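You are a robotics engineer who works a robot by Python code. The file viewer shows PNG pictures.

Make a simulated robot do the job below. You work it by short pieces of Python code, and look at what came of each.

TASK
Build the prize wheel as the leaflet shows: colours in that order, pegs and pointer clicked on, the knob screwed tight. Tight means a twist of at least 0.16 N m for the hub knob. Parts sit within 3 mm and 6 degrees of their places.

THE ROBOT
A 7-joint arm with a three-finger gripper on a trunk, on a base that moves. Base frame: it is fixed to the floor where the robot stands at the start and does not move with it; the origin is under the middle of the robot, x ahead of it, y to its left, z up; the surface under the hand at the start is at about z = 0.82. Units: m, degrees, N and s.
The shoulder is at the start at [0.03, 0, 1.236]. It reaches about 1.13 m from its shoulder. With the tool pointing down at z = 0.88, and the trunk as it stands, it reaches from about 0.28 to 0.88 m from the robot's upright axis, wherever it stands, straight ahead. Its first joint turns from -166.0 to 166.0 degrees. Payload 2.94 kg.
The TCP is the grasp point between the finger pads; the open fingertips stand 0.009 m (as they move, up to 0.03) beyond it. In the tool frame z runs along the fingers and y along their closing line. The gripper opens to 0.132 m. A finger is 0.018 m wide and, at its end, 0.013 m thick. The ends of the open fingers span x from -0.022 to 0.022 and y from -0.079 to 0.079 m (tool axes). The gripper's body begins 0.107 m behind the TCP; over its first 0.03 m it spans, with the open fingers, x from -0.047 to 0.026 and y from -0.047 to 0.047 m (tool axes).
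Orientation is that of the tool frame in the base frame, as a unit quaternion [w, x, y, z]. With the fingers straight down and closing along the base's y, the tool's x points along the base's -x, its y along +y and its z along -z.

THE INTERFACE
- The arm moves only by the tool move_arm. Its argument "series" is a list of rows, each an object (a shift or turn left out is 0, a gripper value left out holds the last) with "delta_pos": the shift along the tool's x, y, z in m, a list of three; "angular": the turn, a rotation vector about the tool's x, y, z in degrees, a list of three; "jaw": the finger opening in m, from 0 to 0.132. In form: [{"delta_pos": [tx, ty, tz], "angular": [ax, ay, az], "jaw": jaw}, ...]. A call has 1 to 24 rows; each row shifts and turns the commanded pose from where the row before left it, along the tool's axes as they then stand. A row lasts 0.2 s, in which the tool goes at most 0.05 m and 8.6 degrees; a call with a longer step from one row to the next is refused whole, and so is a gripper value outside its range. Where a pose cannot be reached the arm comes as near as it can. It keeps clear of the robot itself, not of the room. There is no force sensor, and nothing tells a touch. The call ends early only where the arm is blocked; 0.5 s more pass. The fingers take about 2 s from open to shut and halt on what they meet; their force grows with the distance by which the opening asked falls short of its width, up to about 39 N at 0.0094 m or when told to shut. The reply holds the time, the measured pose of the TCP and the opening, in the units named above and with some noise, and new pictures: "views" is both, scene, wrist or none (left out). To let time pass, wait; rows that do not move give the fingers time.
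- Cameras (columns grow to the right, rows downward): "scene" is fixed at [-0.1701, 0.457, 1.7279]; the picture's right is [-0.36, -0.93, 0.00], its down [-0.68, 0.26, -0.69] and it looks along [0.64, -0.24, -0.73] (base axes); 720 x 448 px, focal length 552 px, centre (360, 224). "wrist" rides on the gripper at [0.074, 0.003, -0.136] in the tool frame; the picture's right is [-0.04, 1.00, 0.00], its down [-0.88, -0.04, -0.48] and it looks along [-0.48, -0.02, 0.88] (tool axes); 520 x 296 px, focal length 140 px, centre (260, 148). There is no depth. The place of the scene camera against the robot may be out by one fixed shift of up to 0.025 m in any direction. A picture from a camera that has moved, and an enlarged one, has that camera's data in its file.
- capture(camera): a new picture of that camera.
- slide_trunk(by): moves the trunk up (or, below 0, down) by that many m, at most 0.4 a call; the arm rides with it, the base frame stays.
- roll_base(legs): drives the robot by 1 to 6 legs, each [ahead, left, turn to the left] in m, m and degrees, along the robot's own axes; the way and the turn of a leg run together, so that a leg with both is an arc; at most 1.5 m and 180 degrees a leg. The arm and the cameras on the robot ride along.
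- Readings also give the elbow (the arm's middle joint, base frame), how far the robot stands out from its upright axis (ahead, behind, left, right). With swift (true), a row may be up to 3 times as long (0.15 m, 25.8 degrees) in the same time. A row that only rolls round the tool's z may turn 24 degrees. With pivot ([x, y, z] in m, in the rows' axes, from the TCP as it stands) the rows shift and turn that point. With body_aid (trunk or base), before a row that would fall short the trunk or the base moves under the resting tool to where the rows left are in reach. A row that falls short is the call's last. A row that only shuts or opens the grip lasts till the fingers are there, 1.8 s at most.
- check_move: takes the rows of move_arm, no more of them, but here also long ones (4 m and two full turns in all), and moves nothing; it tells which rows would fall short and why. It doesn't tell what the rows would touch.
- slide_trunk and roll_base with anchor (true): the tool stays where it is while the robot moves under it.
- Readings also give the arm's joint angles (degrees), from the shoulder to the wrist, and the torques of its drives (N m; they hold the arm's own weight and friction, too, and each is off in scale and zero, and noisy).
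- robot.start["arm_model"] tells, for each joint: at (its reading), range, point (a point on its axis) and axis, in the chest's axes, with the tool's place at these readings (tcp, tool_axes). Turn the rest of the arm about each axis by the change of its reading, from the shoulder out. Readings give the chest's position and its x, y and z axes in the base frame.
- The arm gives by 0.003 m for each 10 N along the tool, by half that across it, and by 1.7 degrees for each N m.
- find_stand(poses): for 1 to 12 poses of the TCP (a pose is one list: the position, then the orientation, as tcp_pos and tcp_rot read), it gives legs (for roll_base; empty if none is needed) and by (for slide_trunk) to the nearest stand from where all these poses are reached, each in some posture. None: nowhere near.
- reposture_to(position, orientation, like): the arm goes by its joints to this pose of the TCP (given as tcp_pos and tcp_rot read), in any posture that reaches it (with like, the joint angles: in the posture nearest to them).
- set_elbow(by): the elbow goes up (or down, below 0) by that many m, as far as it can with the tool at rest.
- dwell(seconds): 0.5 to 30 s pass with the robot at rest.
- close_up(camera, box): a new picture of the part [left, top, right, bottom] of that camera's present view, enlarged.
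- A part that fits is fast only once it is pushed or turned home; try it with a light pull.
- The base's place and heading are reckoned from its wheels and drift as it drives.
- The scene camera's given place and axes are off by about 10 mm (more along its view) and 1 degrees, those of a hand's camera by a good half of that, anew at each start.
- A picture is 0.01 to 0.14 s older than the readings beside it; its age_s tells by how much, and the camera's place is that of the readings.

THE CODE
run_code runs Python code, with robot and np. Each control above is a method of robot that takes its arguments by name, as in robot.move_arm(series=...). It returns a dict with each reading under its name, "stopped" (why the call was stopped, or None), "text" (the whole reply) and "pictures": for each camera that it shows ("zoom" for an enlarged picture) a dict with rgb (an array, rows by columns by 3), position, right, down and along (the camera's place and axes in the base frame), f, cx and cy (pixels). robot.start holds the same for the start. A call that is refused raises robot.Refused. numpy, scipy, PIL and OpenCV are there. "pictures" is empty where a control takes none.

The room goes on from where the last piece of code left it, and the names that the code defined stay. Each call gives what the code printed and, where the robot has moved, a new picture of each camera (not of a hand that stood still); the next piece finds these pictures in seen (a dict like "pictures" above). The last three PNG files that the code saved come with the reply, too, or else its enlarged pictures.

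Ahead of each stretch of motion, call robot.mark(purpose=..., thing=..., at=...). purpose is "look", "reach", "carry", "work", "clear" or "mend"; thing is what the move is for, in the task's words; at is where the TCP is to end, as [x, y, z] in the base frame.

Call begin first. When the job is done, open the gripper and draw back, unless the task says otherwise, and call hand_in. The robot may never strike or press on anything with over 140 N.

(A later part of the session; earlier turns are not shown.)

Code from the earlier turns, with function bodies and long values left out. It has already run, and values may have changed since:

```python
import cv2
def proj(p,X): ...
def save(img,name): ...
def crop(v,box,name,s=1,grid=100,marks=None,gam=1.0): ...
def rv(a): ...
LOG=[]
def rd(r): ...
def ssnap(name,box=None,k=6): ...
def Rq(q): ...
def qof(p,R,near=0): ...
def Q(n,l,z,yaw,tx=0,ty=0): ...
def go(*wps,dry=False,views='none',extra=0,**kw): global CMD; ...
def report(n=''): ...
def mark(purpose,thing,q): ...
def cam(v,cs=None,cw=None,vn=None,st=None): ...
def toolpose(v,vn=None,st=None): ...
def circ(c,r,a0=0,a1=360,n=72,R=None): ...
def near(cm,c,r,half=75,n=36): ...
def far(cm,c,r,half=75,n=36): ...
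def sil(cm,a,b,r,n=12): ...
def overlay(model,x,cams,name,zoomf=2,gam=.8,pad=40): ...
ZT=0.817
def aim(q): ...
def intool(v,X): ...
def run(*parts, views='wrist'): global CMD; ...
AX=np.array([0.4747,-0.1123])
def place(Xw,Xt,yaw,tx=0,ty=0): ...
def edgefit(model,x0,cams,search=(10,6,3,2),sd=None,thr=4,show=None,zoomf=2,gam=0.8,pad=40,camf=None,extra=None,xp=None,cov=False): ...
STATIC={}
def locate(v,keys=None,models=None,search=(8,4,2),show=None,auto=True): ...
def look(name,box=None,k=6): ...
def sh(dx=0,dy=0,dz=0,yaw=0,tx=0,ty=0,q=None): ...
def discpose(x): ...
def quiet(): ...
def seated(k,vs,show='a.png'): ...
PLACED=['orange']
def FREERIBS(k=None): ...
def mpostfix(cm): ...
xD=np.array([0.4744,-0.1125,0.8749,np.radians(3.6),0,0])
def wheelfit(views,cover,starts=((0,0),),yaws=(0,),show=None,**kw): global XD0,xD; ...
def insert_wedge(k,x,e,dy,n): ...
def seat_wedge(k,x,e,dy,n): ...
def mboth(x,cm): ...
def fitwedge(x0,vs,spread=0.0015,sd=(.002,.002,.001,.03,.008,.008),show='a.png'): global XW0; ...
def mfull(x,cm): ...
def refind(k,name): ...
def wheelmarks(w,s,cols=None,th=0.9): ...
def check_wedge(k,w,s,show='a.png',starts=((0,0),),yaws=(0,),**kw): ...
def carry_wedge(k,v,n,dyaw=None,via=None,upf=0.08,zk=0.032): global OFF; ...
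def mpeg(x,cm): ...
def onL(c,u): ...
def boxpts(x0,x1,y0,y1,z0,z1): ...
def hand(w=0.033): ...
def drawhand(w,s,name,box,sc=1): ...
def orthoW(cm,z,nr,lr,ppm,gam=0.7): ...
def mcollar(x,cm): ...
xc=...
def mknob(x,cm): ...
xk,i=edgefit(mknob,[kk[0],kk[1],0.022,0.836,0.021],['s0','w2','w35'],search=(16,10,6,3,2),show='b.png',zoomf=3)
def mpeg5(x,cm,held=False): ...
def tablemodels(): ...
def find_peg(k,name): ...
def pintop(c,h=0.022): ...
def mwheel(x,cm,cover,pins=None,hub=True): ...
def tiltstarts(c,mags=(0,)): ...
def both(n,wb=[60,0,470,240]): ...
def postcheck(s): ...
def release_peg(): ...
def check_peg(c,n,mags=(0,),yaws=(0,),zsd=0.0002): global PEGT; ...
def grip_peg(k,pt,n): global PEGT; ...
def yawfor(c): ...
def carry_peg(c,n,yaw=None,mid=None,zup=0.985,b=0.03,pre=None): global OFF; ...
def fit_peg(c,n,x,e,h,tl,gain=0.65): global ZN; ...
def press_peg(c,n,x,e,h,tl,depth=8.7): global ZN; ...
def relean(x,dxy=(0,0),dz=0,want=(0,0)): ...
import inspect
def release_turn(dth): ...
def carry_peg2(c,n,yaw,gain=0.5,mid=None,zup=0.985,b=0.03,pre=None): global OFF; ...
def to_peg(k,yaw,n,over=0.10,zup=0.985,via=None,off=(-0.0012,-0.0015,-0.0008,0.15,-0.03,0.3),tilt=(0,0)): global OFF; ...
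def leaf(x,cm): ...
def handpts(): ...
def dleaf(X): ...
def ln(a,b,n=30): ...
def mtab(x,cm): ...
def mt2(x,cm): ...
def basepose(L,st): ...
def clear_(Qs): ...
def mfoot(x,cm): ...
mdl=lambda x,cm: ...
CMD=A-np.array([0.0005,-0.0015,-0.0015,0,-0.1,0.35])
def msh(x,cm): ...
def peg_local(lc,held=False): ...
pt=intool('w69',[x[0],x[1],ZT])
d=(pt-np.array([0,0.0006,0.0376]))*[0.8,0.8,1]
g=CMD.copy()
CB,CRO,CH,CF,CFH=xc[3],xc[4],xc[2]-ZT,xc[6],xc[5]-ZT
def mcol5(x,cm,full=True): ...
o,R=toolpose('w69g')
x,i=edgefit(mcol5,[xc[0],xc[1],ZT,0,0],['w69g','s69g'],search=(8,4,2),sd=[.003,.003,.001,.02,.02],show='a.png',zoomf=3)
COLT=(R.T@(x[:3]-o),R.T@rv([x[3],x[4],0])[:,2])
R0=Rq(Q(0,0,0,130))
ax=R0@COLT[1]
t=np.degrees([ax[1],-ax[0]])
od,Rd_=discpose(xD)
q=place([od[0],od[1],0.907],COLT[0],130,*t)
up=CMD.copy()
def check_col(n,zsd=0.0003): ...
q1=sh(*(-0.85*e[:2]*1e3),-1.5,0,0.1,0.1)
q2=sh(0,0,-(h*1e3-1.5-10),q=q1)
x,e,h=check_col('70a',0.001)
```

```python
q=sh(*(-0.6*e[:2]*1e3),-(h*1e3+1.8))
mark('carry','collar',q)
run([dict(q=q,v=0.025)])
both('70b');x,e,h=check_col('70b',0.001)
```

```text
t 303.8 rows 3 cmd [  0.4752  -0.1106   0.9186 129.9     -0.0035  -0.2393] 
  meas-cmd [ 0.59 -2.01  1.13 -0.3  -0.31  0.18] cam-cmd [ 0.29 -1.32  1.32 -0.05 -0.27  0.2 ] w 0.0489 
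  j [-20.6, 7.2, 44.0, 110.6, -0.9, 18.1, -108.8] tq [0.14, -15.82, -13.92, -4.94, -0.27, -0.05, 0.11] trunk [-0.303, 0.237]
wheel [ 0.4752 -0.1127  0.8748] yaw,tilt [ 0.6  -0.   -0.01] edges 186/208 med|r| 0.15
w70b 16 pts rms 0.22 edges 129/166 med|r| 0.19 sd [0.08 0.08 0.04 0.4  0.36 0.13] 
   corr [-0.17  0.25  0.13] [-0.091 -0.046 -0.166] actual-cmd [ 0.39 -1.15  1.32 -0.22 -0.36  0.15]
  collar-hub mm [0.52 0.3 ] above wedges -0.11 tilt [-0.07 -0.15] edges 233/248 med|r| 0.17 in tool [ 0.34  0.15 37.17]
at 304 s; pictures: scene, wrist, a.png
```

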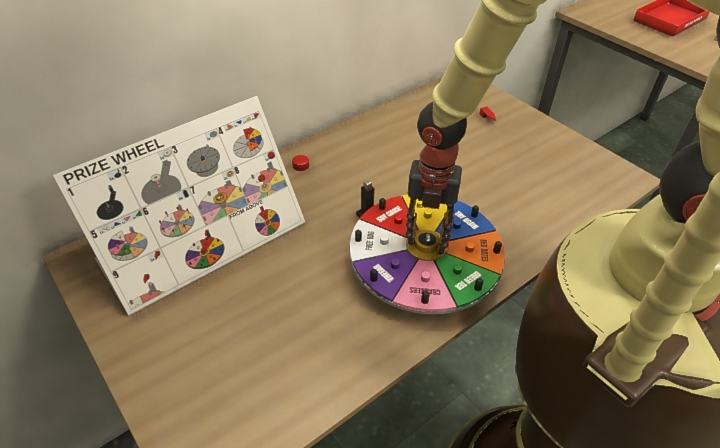

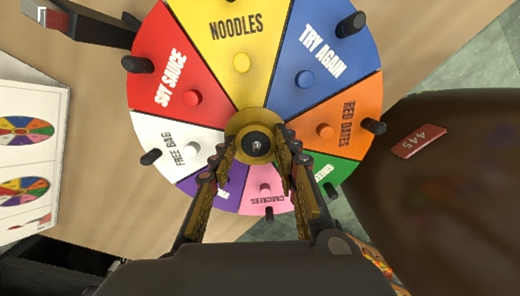

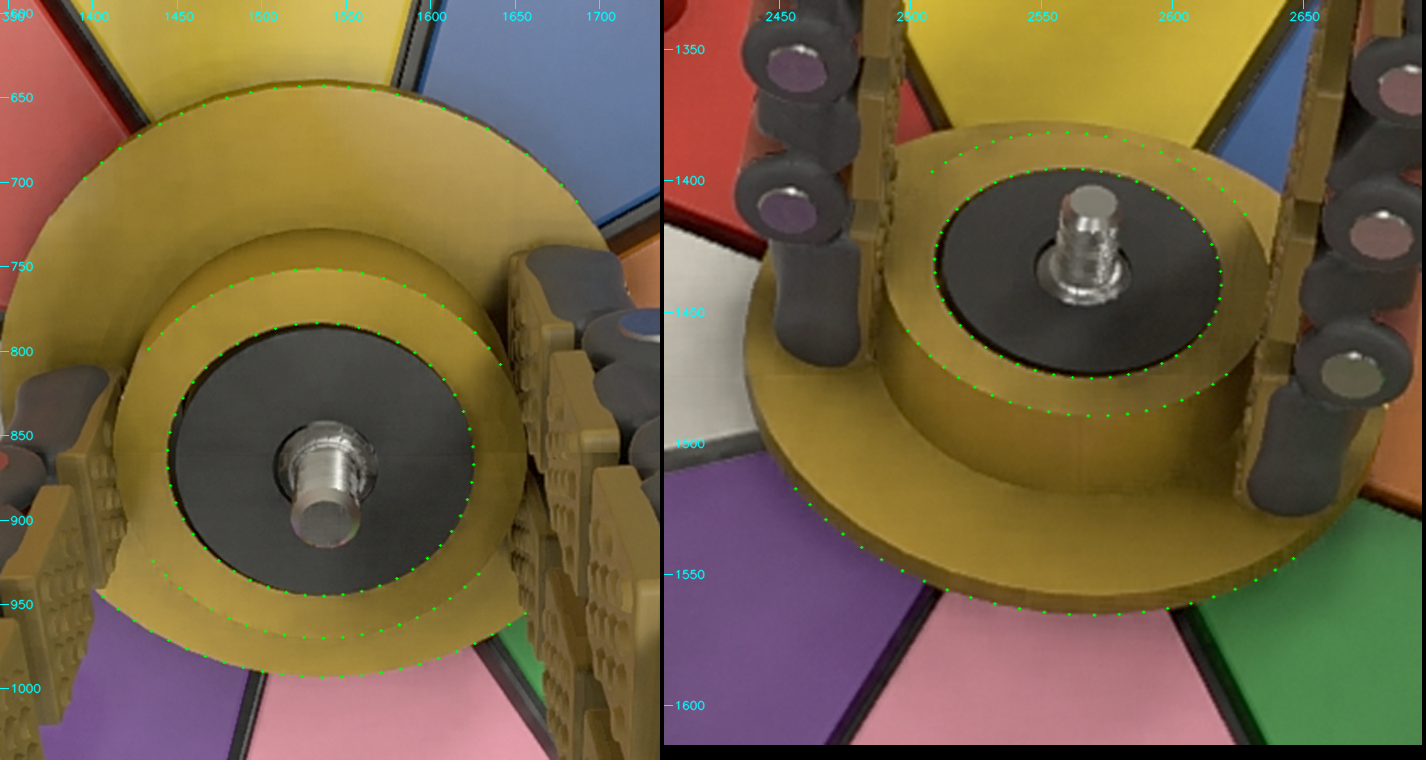

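```python
xCol=x.copy()
ims=[]
for v in ['w51','w59','w69','w57','s60','w55']:
    cm=cam(v);u=proj(cm,np.array([xk[0],xk[1],0.827]));dist=np.linalg.norm(cm['position']-[xk[0],xk[1],0.827]);rad=cm['f']*0.036/((np.array([xk[0],xk[1],0.827])-cm['position'])@cm['along'])
    if v=='s60': ssnap('sk',[280,140,325,185]);cm=cam('sk')
    im=crop(cm,[u[0]-rad,u[1]-rad,u[0]+rad,u[1]+rad],None,280/rad,grid=0,gam=.75);ims.append(cv2.resize(im,(560,560)))
save(np.vstack([np.hstack(ims[:3]),np.hstack(ims[3:])]),'a.png');quiet()
```

```text
at 304 s; pictures: a.png
```

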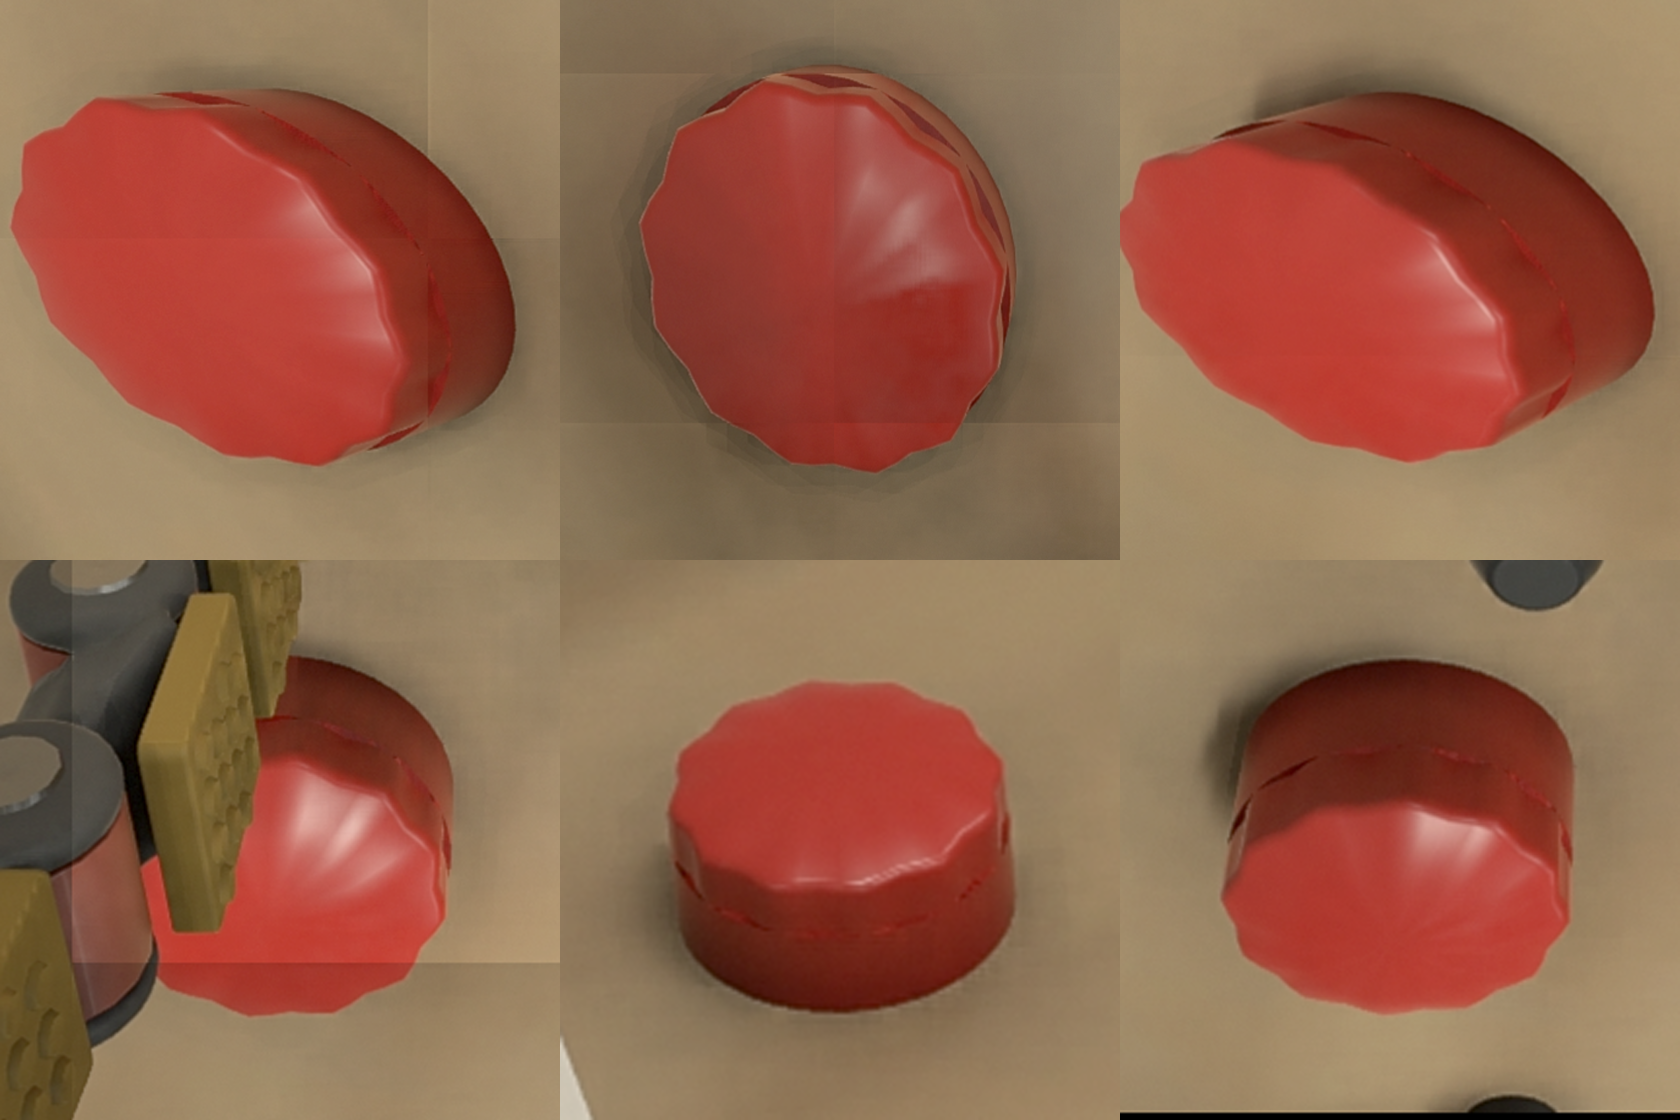

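```python
def star(R1,R2,H,ph):
    out=[]
    for k in range(24):
        a0=ph+k*np.pi/12;a1=a0+np.pi/12;r0,r1=(R1,R2) if k%2==0 else (R2,R1)
        p0=np.array([r0*np.cos(a0),r0*np.sin(a0),H]);p1=np.array([r1*np.cos(a1),r1*np.sin(a1),H])
        out.append(np.linspace(p0*0.8+p1*0.2,p0*0.2+p1*0.8,3))
    return out
def farsel(st,cpos,ang=80):
    d=-np.asarray(cpos)[:2];d=d/np.linalg.norm(d)
    return [s for s in st if s[1,:2]@d/np.linalg.norm(s[1,:2])>np.cos(np.radians(ang))]
SEL={}
def mkn(x,cm):
    o=np.array([x[0],x[1],ZT]);lc=dict(position=cm['position']-o);st=star(x[3],x[4],x[5],x[6])
    key=id(cm['rgb'])
    if key not in SEL: SEL[key]=[k for k,s in enumerate(st) if any(s is t for t in farsel(st,lc['position']))]
    return [p_+o for p_ in [near(lc,[0,0,0],x[2],75,30)]+[st[k] for k in SEL[key]]]
best=None
for ph in range(0,30,5):
    SEL={}
    x,i=edgefit(mkn,[xk[0],xk[1],0.022,0.0217,0.0203,0.0205,np.radians(ph)],['w51','w59','w69','w55','sk'],search=(5,3,2),sd=[.001,.001,.001,.001,.001,.002,.2])
    n=int(i.split()[1].split('/')[0]);print(ph,x[:6]*1e3,np.degrees(x[6]).round(1),i)
    if best is None or n>best[0]: best=(n,x,dict(SEL))
xK=best[1];SEL=best[2];overlay(mkn,xK,['w51','w59','sk'],'a.png',zoomf=2.2,pad=20)
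```

```text
0 [916.9235 -92.3204  21.8922  21.5925  20.3632  19.7578] 5.4 edges 305/312 med|r| 0.16
5 [916.9164 -92.3207  21.888   21.5765  20.3274  19.7807] 5.3 edges 303/309 med|r| 0.16
10 [916.9198 -92.3233  21.8893  21.5629  20.3208  19.7879] 5.3 edges 298/306 med|r| 0.16
15 [916.9252 -92.3274  21.8909  20.6071  21.1593  19.8155] 11.4 edges 258/312 med|r| 0.18
20 [916.9137 -92.3231  21.8855  20.3214  21.5699  19.7877] 20.3 edges 307/312 med|r| 0.17
25 [916.9339 -92.3159  21.8999  20.7058  20.9818  19.7879] 30.0 edges 261/309 med|r| 0.19
at 304 s; pictures: a.png
```

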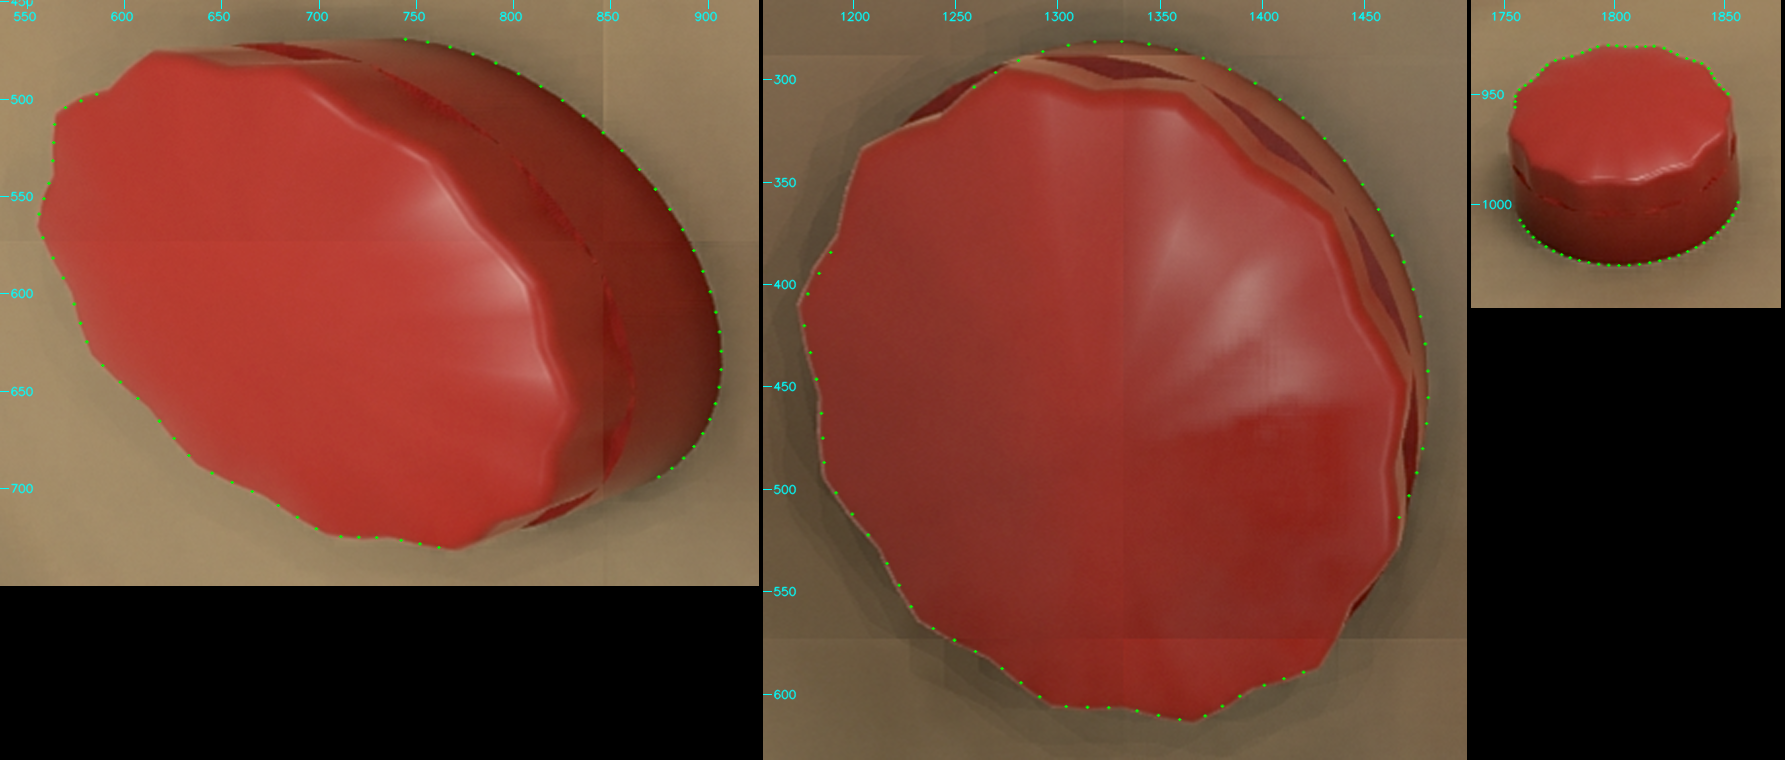

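```python
KR,KR1,KR2,KH,KPH=0.02189,0.02158,0.02033,0.01978,np.radians(5.3)
q=sh(0,0,1.2);mark('clear','collar',sh(0,0,60))
run([dict(q=q,v=0.02,jaw=0.061)],0.061)
OFF=np.array([-0.0008,-0.0012,-0.0012,0.15,-0.2,0.3])
qK=place([xk[0],xk[1],ZT],[0,0.0004,0.0375],120)
up=CMD.copy();up[2]=0.99
wp=[dict(q=up,v=0.15,b=0.025),dict(q=aim(qK+[0,0,0.125,0,0,0]),b=0.035),dict(q=aim(qK),v=0.12)]
Qs=go(*wp,dry=True);print(clear_(Qs).min(1))
mark('reach','knob',qK)
run(wp)
look('w71',[60,0,470,240]);ssnap('s71',[270,130,520,320]);wheelfit(['s71'],PLACED,yaws=(-3,0,3),show='b.png')
def mkn6(x,cm,sel=None):   # x: bottom centre, tilt x, tilt y, phase
    R=rv([x[3],x[4],0]);o=np.array(x[:3]);lc=dict(position=R.T@(cm['position']-o));st=star(KR1,KR2,KH,x[5])
    key=id(cm['rgb'])
    if key not in SEL: SEL[key]=[k for k,s in enumerate(st) if any(s is t for t in farsel(st,lc['position'],62))]
    return [p_@R.T+o for p_ in [near(lc,[0,0,0],KR,55,26)]+[st[k] for k in SEL[key]]]
SEL={};STATIC['knob']=lambda cm:mkn6([xK[0],xK[1],ZT,0,0,KPH],cm)
locate('w71',models=['knob'],auto=True,search=(14,7,3,2),show='a.png');pt=intool('w71',[xK[0],xK[1],ZT]);print(pt*1e3)
```

```text
t 304.9 rows 2 cmd [  0.4752  -0.1106   0.9198 129.9     -0.0035  -0.2393] 
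  meas-cmd [ 0.17 -0.72 -1.57 -0.3  -0.41  0.24] cam-cmd [-1.39 -1.58 -0.35 -0.06 -0.37  0.24] w 0.0615 
  j [-20.6, 7.2, 44.0, 110.6, -1.0, 18.0, -108.6] tq [0.47, -19.34, -14.78, -4.79, 0.04, 0.1, 0.05] trunk [-0.303, 0.237]
19 rows: every row is in reach
[51. 33.]
t 309.8 rows 19 cmd [  0.9181  -0.0909   0.8557 119.85     0.2     -0.3   ] 
  meas-cmd [-0.41 -3.   -5.3   0.18 -0.32  0.69] cam-cmd [-1.74 -1.27 -4.59  0.24 -0.37  0.63] w 0.0615 
  j [-11.3, 74.1, 9.9, 33.6, 0.0, 62.2, -109.2] tq [0.15, -40.37, -23.53, -13.16, -0.08, 0.09, 0.02] trunk [-0.303, 0.237]
wheel [ 0.4752 -0.1127  0.8748] yaw,tilt [ 0.6  -0.02  0.02] edges 203/208 med|r| 0.15
w71 0 pts rms 0.00 edges 50/50 med|r| 0.13 sd [0.22 0.22 0.24 1.18 1.18 1.19] 
   corr [ 0.   -1.19  0.75] [-0.008  0.003  0.001] actual-cmd [-1.74 -2.48 -3.84  0.24 -0.37  0.63]
[-0.6551 -1.2693 34.853 ]
at 310 s; pictures: scene, wrist, b.png, a.png
```

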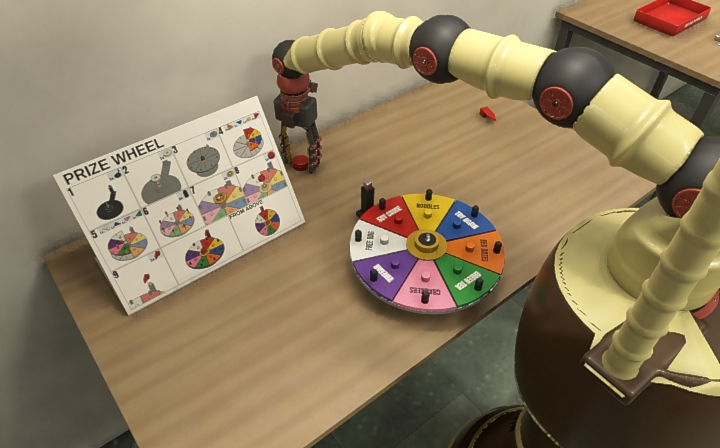

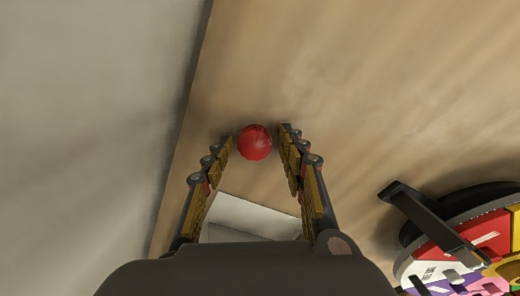

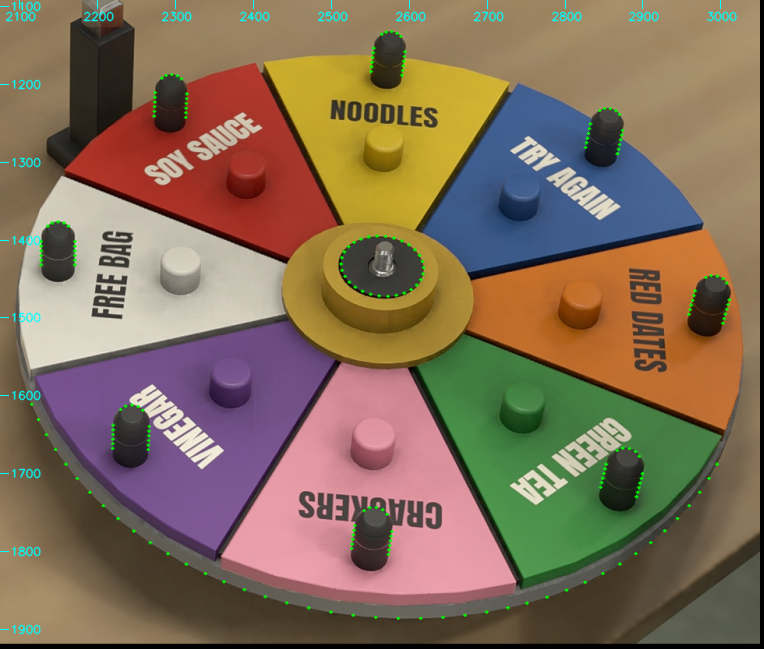

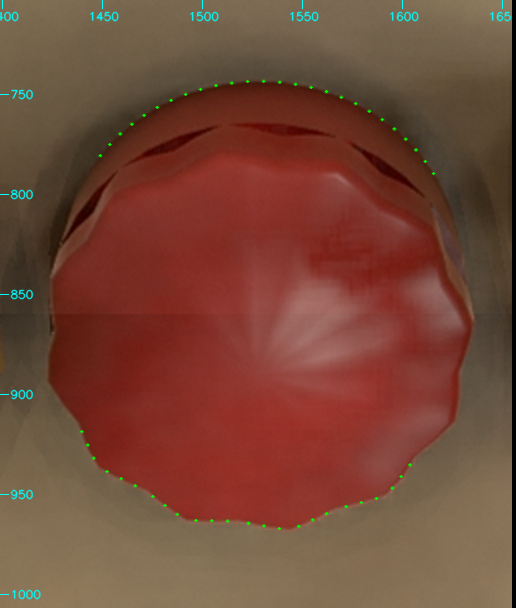

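```python
d=(pt-np.array([0,0.0003,0.0348]))*[0.8,0.8,1]
g=CMD.copy();g[:3]+=Rq(CMD)@d
mark('reach','knob',g)
run([dict(q=g,jaw=0.053)],0.0392)
look('w71g',[180,80,340,210]);ssnap('s71g',[270,130,340,190]);o,R=toolpose('w71g');SEL={}
x,i=edgefit(mkn6,[xK[0],xK[1],ZT,0,0,KPH],['w71g'],search=(8,4,2),sd=[.003,.003,.001,.005,.005,.1],show='a.png',zoomf=3)
KT=(R.T@(x[:3]-o),R.T@rv([x[3],x[4],0])[:,2]);print(x,np.degrees(x[3:]),i,'in tool',(KT[0]*1e3).round(2),np.degrees(KT[1][:2]).round(2))
# the axle tip, from the scene picture with the wheel free and the wrist picture from the collar's seat
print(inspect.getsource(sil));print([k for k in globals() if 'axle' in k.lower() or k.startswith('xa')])
```

```text
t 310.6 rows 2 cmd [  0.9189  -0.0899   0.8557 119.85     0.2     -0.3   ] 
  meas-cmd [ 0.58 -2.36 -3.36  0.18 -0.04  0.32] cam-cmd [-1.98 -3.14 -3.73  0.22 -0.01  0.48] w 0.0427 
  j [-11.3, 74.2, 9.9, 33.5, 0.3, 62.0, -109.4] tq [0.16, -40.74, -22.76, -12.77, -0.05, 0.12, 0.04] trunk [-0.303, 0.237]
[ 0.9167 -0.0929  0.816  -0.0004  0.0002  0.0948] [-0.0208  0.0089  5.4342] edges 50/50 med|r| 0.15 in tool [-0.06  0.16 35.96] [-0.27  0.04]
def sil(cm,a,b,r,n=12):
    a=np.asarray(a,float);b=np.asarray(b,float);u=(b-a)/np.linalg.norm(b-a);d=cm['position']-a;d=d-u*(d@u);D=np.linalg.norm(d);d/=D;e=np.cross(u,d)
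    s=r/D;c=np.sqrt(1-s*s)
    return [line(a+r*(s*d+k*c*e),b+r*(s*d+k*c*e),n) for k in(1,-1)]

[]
at 311 s; pictures: scene, wrist, a.png
```

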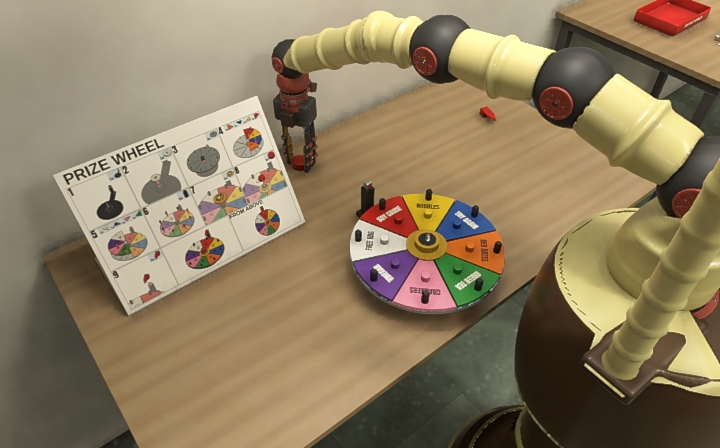

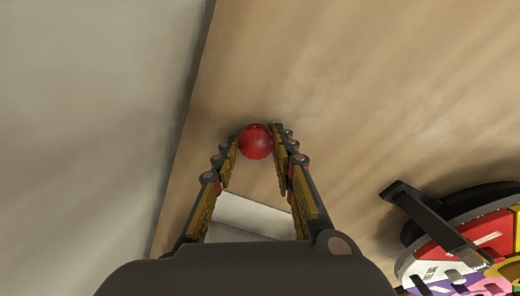

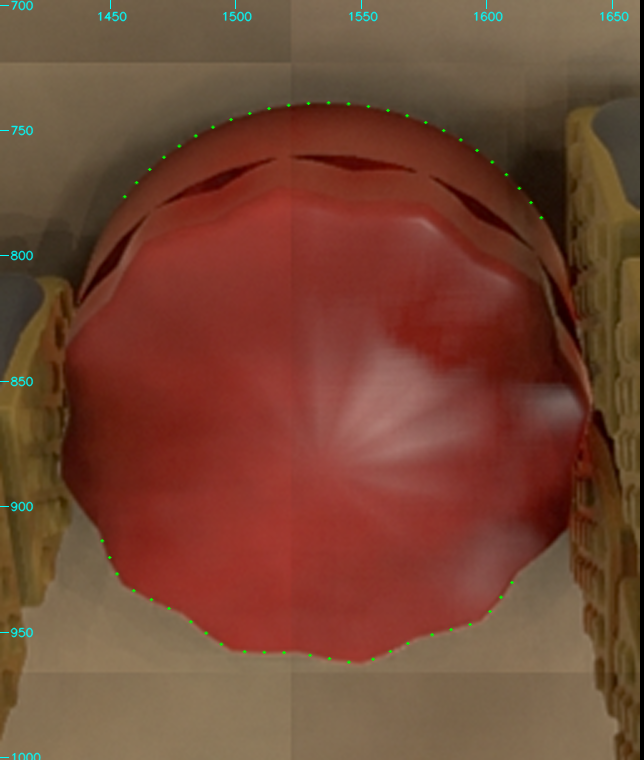

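```python
def maxl(x,cm):
    c=lambda z:np.array([x[0],x[1],z])
    return [circ(c(x[2]),x[3],n=24)]+sil(cm,c(0.906),c(x[2]-0.002),x[4],10)
xA,i=edgefit(maxl,[*AX,0.9158,0.0029,0.004],['w70b','w70a','s71','s70b'],search=(3,2),sd=[.001,.001,.001,.0005,.0003],show='b.png',zoomf=5,pad=20);print(xA,i)
KP=x[5]-np.radians(qof(o,R,near=120)[3])
OFF=np.array([-0.0002,-0.0013,-0.0006,-0.15,-0.35,0.22])
YK=186
R0=Rq(Q(0,0,0,YK));q=place([xA[0],xA[1],xA[2]+0.0035],KT[0],YK,0,0)
up=CMD.copy();up[2]=0.99
wp=[dict(q=up,v=0.16,b=0.035),dict(q=aim(q+[0,0,0.035,0,0,0]),b=0.018),dict(q=aim(q),v=0.05)]
Qs=go(*wp,dry=True);print(clear_(Qs).min(1))
mark('carry','hub knob',q)
run(wp)
def check_knob(n,zsd=0.0003,dph=(0,),show='a.png',scene=True):
    global SEL,KP,KT
    w,s='w%s'%n,'s%s'%n
    wheelfit([s],PLACED)
    STATIC['disc']=lambda cm,x=xD.copy():mwheel(x,cm,PLACED)
    wheelmarks(w,s);A=locate(w,models=['disc'],auto=False,search=(5,3,2));o,R=toolpose(w);best=None
    for d in dph:
        SEL={};ax=R@KT[1];x0=np.r_[o+R@KT[0],-ax[1],ax[0],KP+np.radians(A[3]+d)]
        x,i=edgefit(mkn6,x0,[w,s] if scene else [w],search=(5,3,2),sd=[.002,.002,zsd,.005,.005,.1],zoomf=3,pad=50,gam=.7)
        k=int(i.split()[1].split('/')[0])-float(i.split()[-1])*10
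        if best is None or k>best[0]: best=(k,x,i,dict(SEL))
    _,x,i,SEL=best;overlay(mkn6,x,[w,s],show,3,.7,50)
    slip=(np.degrees(x[5]-KP)-A[3]+15)%30-15
    print('  knob-axle mm',((x[:2]-xA[:2])*1e3).round(2),'z %.2f'%(x[2]*1e3),'tilt',np.degrees(x[3:5]).round(2),'phase %.2f slip %.2f'%(np.degrees(x[5])%30,slip),i,'in tool',((R.T@(x[:3]-o))*1e3).round(2))
    return x
both(72);x=check_knob(72)
```

```text
[ 0.4749 -0.1125  0.9155  0.003   0.0038] edges 158/176 med|r| 0.28
19 rows: every row is in reach
[52. 33.]
t 314.9 rows 19 cmd [  0.4751  -0.1111   0.9556 186.15     0.35    -0.22  ] 
  meas-cmd [ 0.64 -1.04  0.5  -0.13 -0.36  0.11] cam-cmd [-0.78 -2.42 -0.66 -0.03 -0.34  0.1 ] w 0.0427 
  j [-20.5, 2.4, 42.7, 112.1, 0.1, 22.5, -166.2] tq [0.18, -18.07, -16.2, -5.7, -0.25, -0.08, 0.08] trunk [-0.303, 0.237]
wheel [ 0.4752 -0.1127  0.8749] yaw,tilt [ 0.6  -0.03  0.01] edges 175/208 med|r| 0.16
w72 15 pts rms 0.23 edges 120/166 med|r| 0.21 sd [0.11 0.11 0.06 0.46 0.48 0.14] 
   corr [0.8  2.44 1.14] [-0.063  0.058 -0.112] actual-cmd [-0.12  0.02  0.57 -0.14 -0.41  0.16]
  knob-axle mm [0.18 1.25] z 920.22 tilt [-0.09 -0.44] phase 11.36 slip -0.01 edges 83/100 med|r| 0.25 in tool [ 0.    0.2  35.95]
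at 315 s; pictures: scene, wrist, b.png, a.png
```

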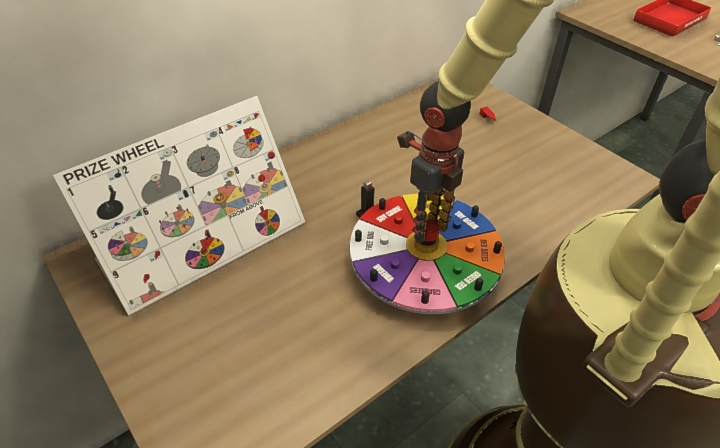

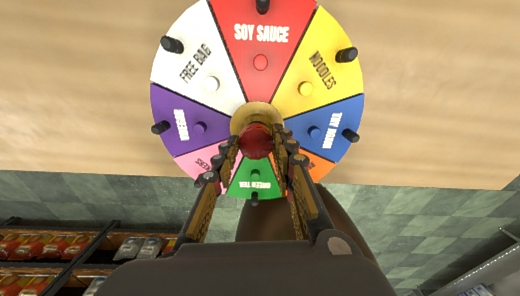

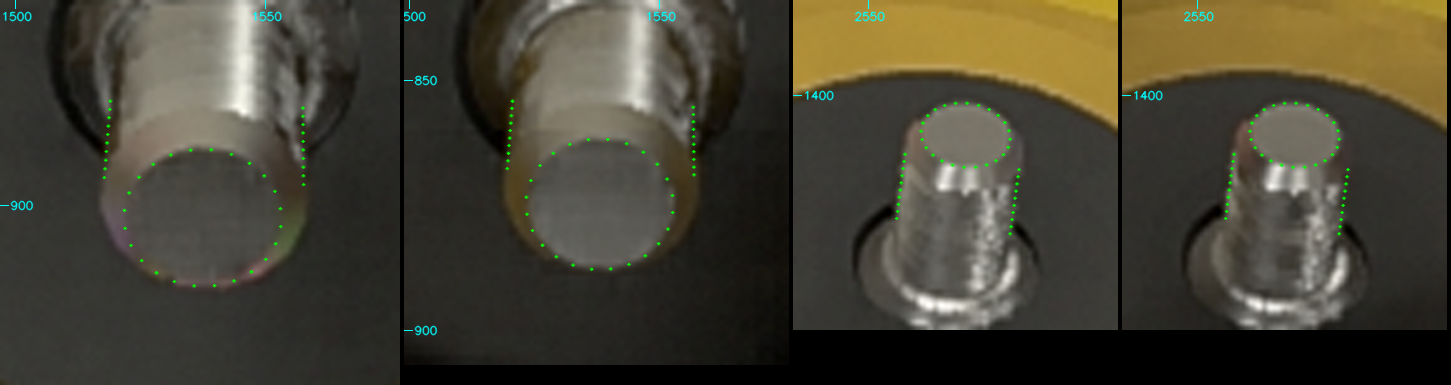

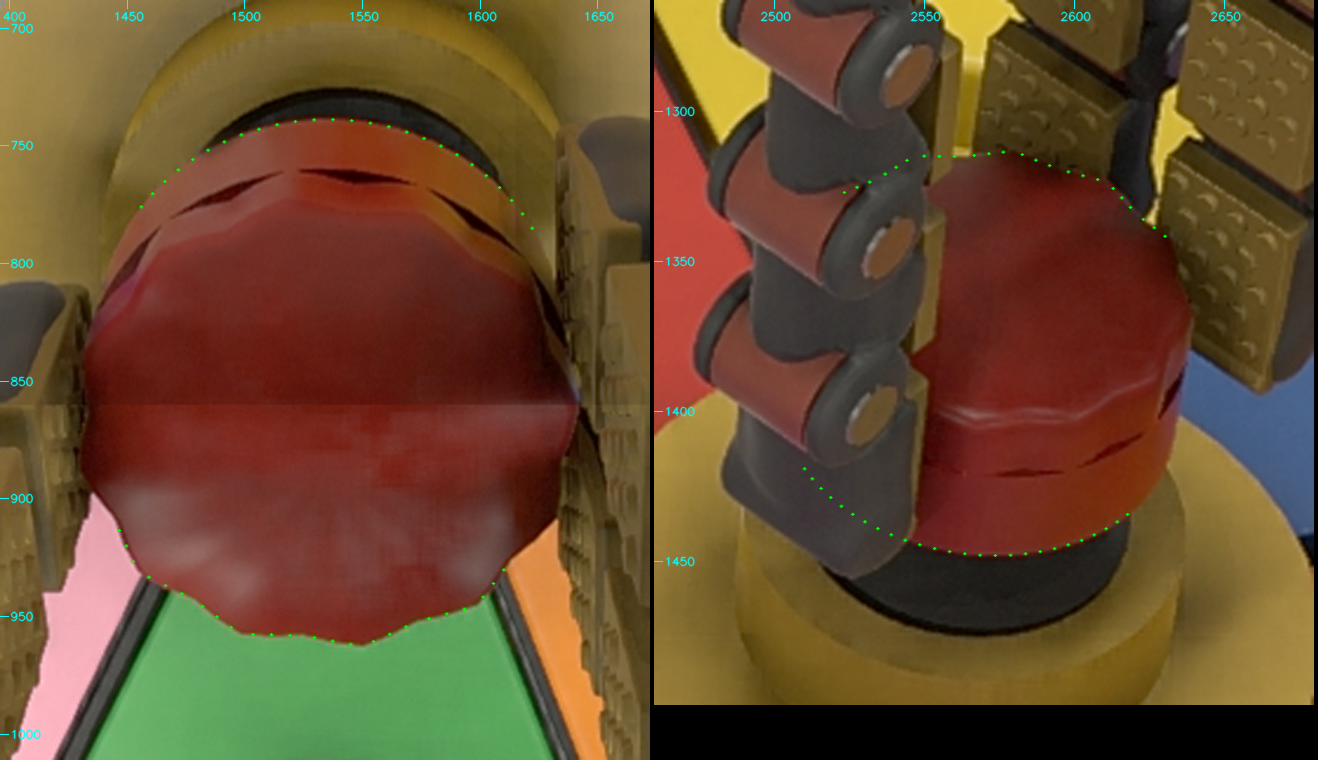

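```python
def tq(n=1):
    T=[LOG[-1]['joint torques']];J=[LOG[-1]['joint angles']]
    for _ in range(n-1):
        r=robot.dwell(seconds=0.5);T.append(r['joint torques']);J.append(r['joint angles'])
    return np.mean(T,0),np.mean(J,0)
e=x[:2]-xA[:2]
q1=sh(*(-0.8*e*1e3),-3.2,0,0,0.1);q2=sh(0,0,-5.3,q=q1)
mark('carry','hub knob',q2)
run([dict(q=q1,v=0.02,b=0.001),dict(q=q2,v=0.015)])
both('72a');x=check_knob('72a',0.001)
```

```text
t 316.5 rows 3 cmd [  0.475   -0.1121   0.9471 186.15     0.35    -0.12  ] 
  meas-cmd [-0.89 -0.98 -1.   -0.13 -0.36  0.01] cam-cmd [-1.55 -1.47 -1.01 -0.01 -0.47  0.02] w 0.0427 
  j [-20.3, 3.4, 43.4, 111.7, 0.1, 21.2, -166.3] tq [0.42, -18.06, -15.87, -6.91, -0.03, 0.06, 0.03] trunk [-0.303, 0.237]
wheel [ 0.4752 -0.1127  0.8749] yaw,tilt [ 0.6  -0.03  0.01] edges 166/208 med|r| 0.13
w72a 15 pts rms 0.21 edges 109/166 med|r| 0.19 sd [0.1  0.1  0.05 0.45 0.45 0.14] 
   corr [ 1.06  0.89 -0.04] [ 0.038 -0.001 -0.124] actual-cmd [-0.5  -0.33 -1.06 -0.14 -0.43  0.02]
  knob-axle mm [-0.26 -0.13] z 910.07 tilt [-0.12 -0.54] phase 11.41 slip 0.04 edges 85/100 med|r| 0.28 in tool [ 0.05  0.21 35.97]
at 317 s; pictures: scene, wrist, a.png
```

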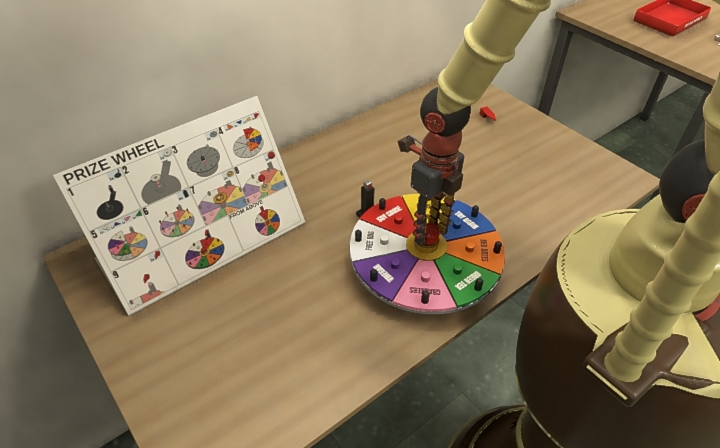

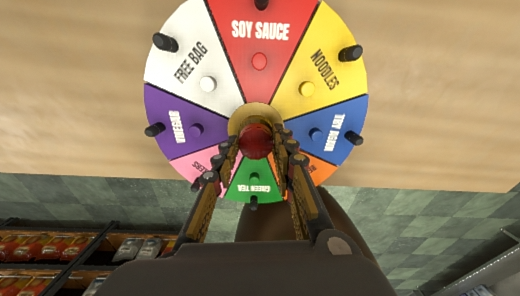

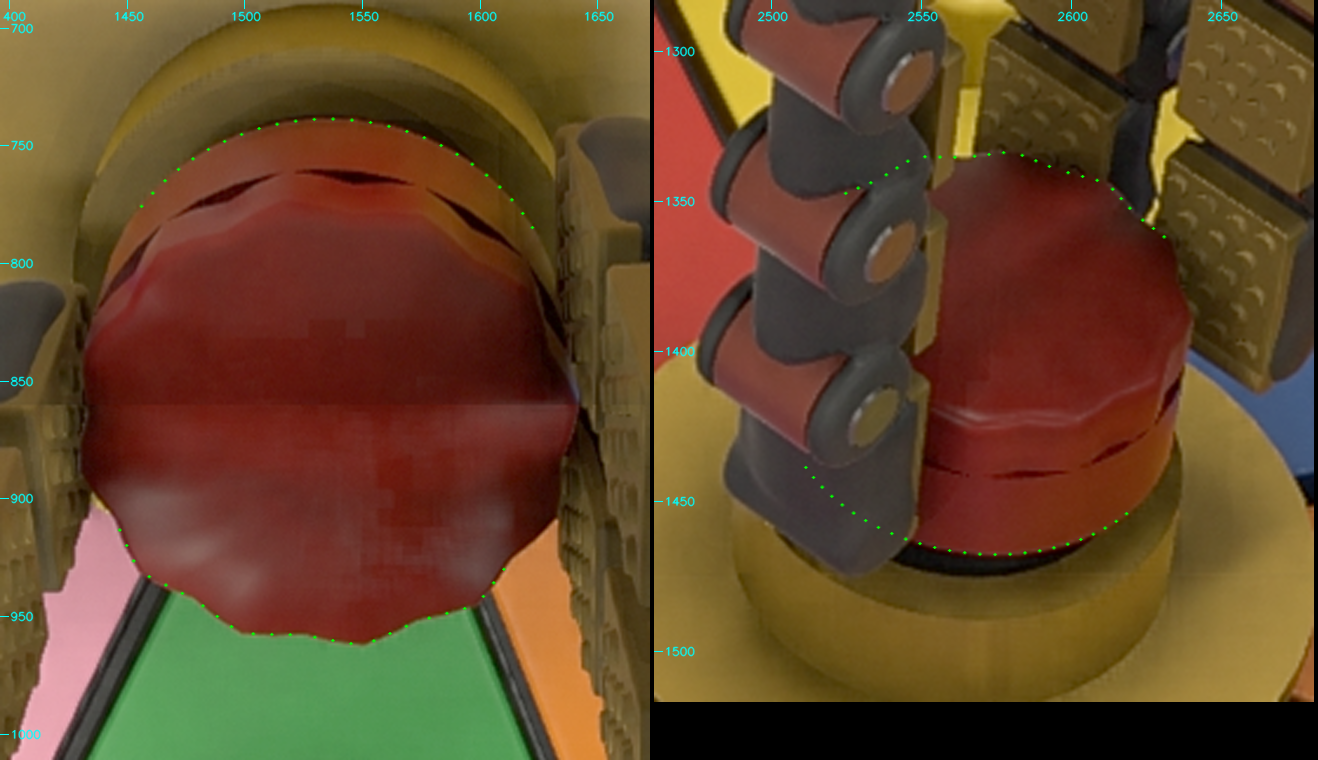

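```python
q=sh(0.1,0,-4.5);mark('carry','hub knob',q)
run([dict(q=q,v=0.015)])
both('72b');x=check_knob('72b',0.001);print(tq(4))
```

```text
t 317.1 rows 2 cmd [  0.4751  -0.1121   0.9426 186.15     0.35    -0.12  ] 
  meas-cmd [-0.08 -0.12  1.5  -0.13 -0.35  0.12] cam-cmd [ 0.03 -2.63  1.53  0.03 -0.41 -0.01] w 0.0427 
  j [-20.3, 3.7, 43.5, 111.4, 0.1, 21.2, -166.4] tq [0.08, -15.24, -14.19, -6.35, 0.0, -0.43, 0.07] trunk [-0.303, 0.237]
wheel [ 0.4752 -0.1127  0.8749] yaw,tilt [ 0.6  -0.03  0.01] edges 167/208 med|r| 0.15
w72b 15 pts rms 0.20 edges 110/166 med|r| 0.17 sd [0.09 0.1  0.05 0.44 0.44 0.14] 
   corr [-0.01  2.23  0.31] [-0.026  0.111 -0.167] actual-cmd [-0.25 -0.24  1.99 -0.14 -0.44  0.1 ]
  knob-axle mm [ 0.08 -0.03] z 908.53 tilt [-0.1  -0.41] phase 11.23 slip -0.15 edges 86/100 med|r| 0.21 in tool [ 0.09  0.21 36.06]
(array([ -0.08  , -15.2825, -14.26  ,  -6.3525,  -0.02  ,  -0.51  ,   0.0425]), array([ -20.3  ,    3.775,   43.475,  111.325,    0.1  ,   21.275, -166.4  ]))
at 319 s; pictures: scene, wrist, a.png
```

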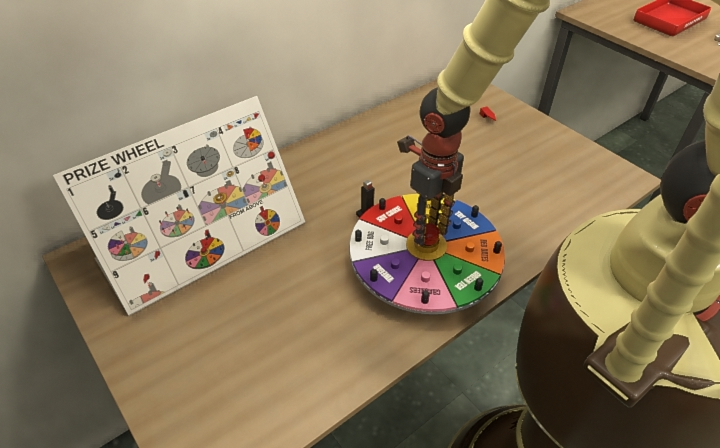

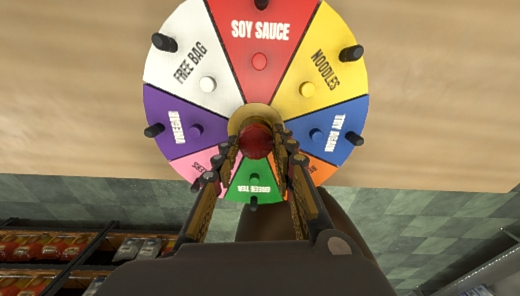

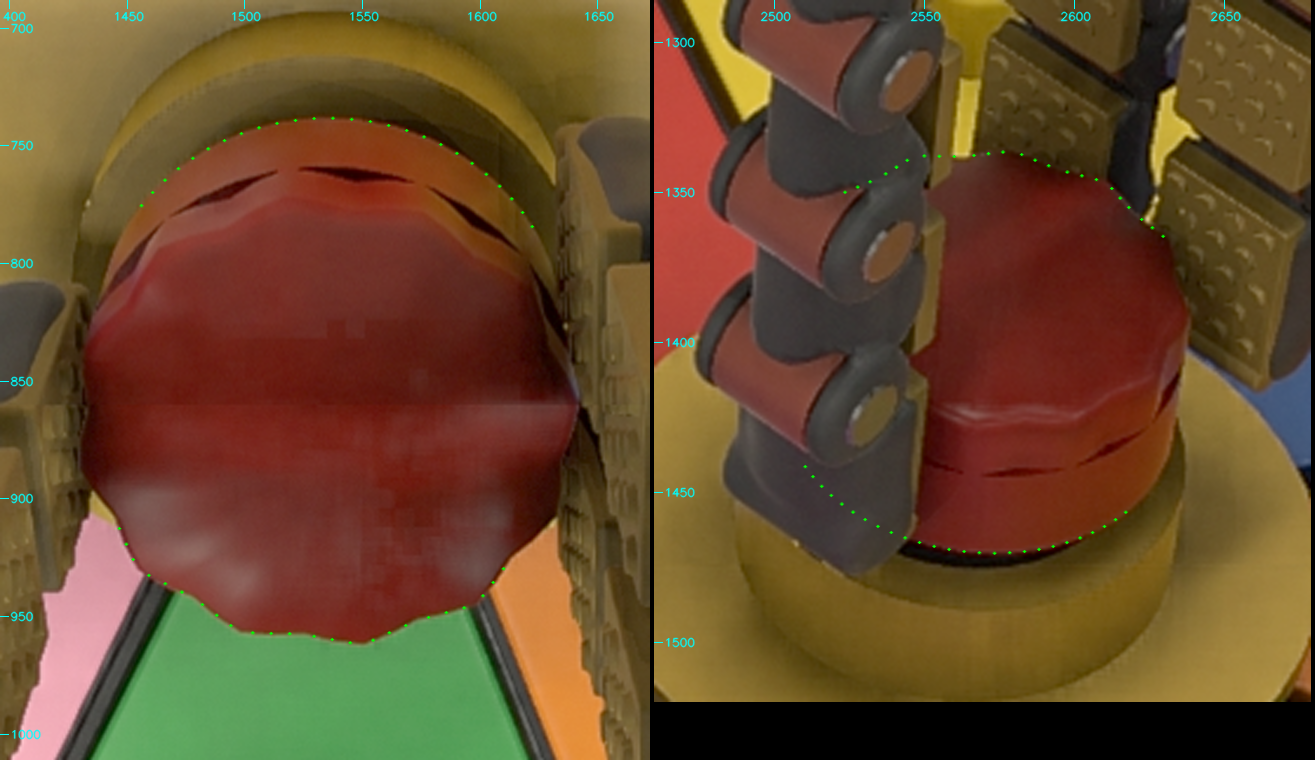

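```python
def roll(deg,dz=0.0,vmax=20.,jaw=None):
    # deg>0: clockwise from above; dz (mm, down>0) is fed in the slow first and last rows
    global CMD
    a=abs(deg)
    if a<=17: n=max(1,int(np.ceil(a/6)));steps=[a/n]*n
    else:
        m=a-16;n=int(np.ceil(m/vmax));steps=[8.0]+[m/n]*n+[8.0]
    feed=np.zeros(len(steps))
    if a<=17: feed[:]=dz/len(steps)
    else: feed[0]=feed[-1]=dz/2
    rows=[dict(angular=[0,0,float(np.sign(deg)*s_)],**({'delta_pos':[0,0,float(f/1e3)]} if f else {})) for s_,f in zip(steps,feed)]
    if jaw is not None: rows[0]['jaw']=jaw
    r=rd(robot.move_arm(series=rows,views='wrist'))
    LOG[-1]['cam']={a_:b for a_,b in r['pictures']['wrist'].items() if a_!='rgb'}
    q=CMD.copy();q[:3]+=Rq(CMD)[:,2]*dz/1e3;q[3]-=deg;CMD=q;LOG[-1]['cmd']=CMD.copy()
    if r['stopped']: print('STOPPED',r['text'])
    report(len(rows))
KZ=[(CMD[3],x[2])]
mark('work','hub knob',CMD)
roll(70,0.5)
both('72c');x=check_knob('72c',0.001);KZ.append((CMD[3],x[2]));print(KZ)
```

```text
t 320.0 rows 5 cmd [  0.4751  -0.1121   0.9421 116.15     0.35    -0.12  ] 
  meas-cmd [0.52 0.11 1.8  0.32 0.12 0.32] cam-cmd [-0.9  -0.23  2.92  0.2  -0.1   0.34] w 0.0427 
  j [-19.9, 4.0, 43.3, 111.3, 1.2, 21.3, -98.2] tq [2.03, -14.5, -13.63, -5.61, -0.56, -0.46, -0.07] trunk [-0.303, 0.237]
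wheel [ 0.4752 -0.1127  0.8749] yaw,tilt [ 0.6  -0.03  0.01] edges 174/208 med|r| 0.15
w72c 20 pts rms 0.22 edges 126/166 med|r| 0.18 sd [0.09 0.09 0.05 0.41 0.39 0.12] 
   corr [ 0.83 -0.34 -0.68] [ 0.014 -0.057  0.023] actual-cmd [ 0.04 -0.55  2.23  0.22 -0.08  0.28]
  knob-axle mm [-0.02 -0.06] z 908.27 tilt [-0.11 -0.07] phase 1.90 slip 0.16 edges 97/100 med|r| 0.17 in tool [ 0.06  0.21 36.06]
[(np.float64(186.15), np.float64(0.9085327872735192)), (np.float64(116.15), np.float64(0.9082680297365188))]
at 320 s; pictures: scene, wrist, a.png
```

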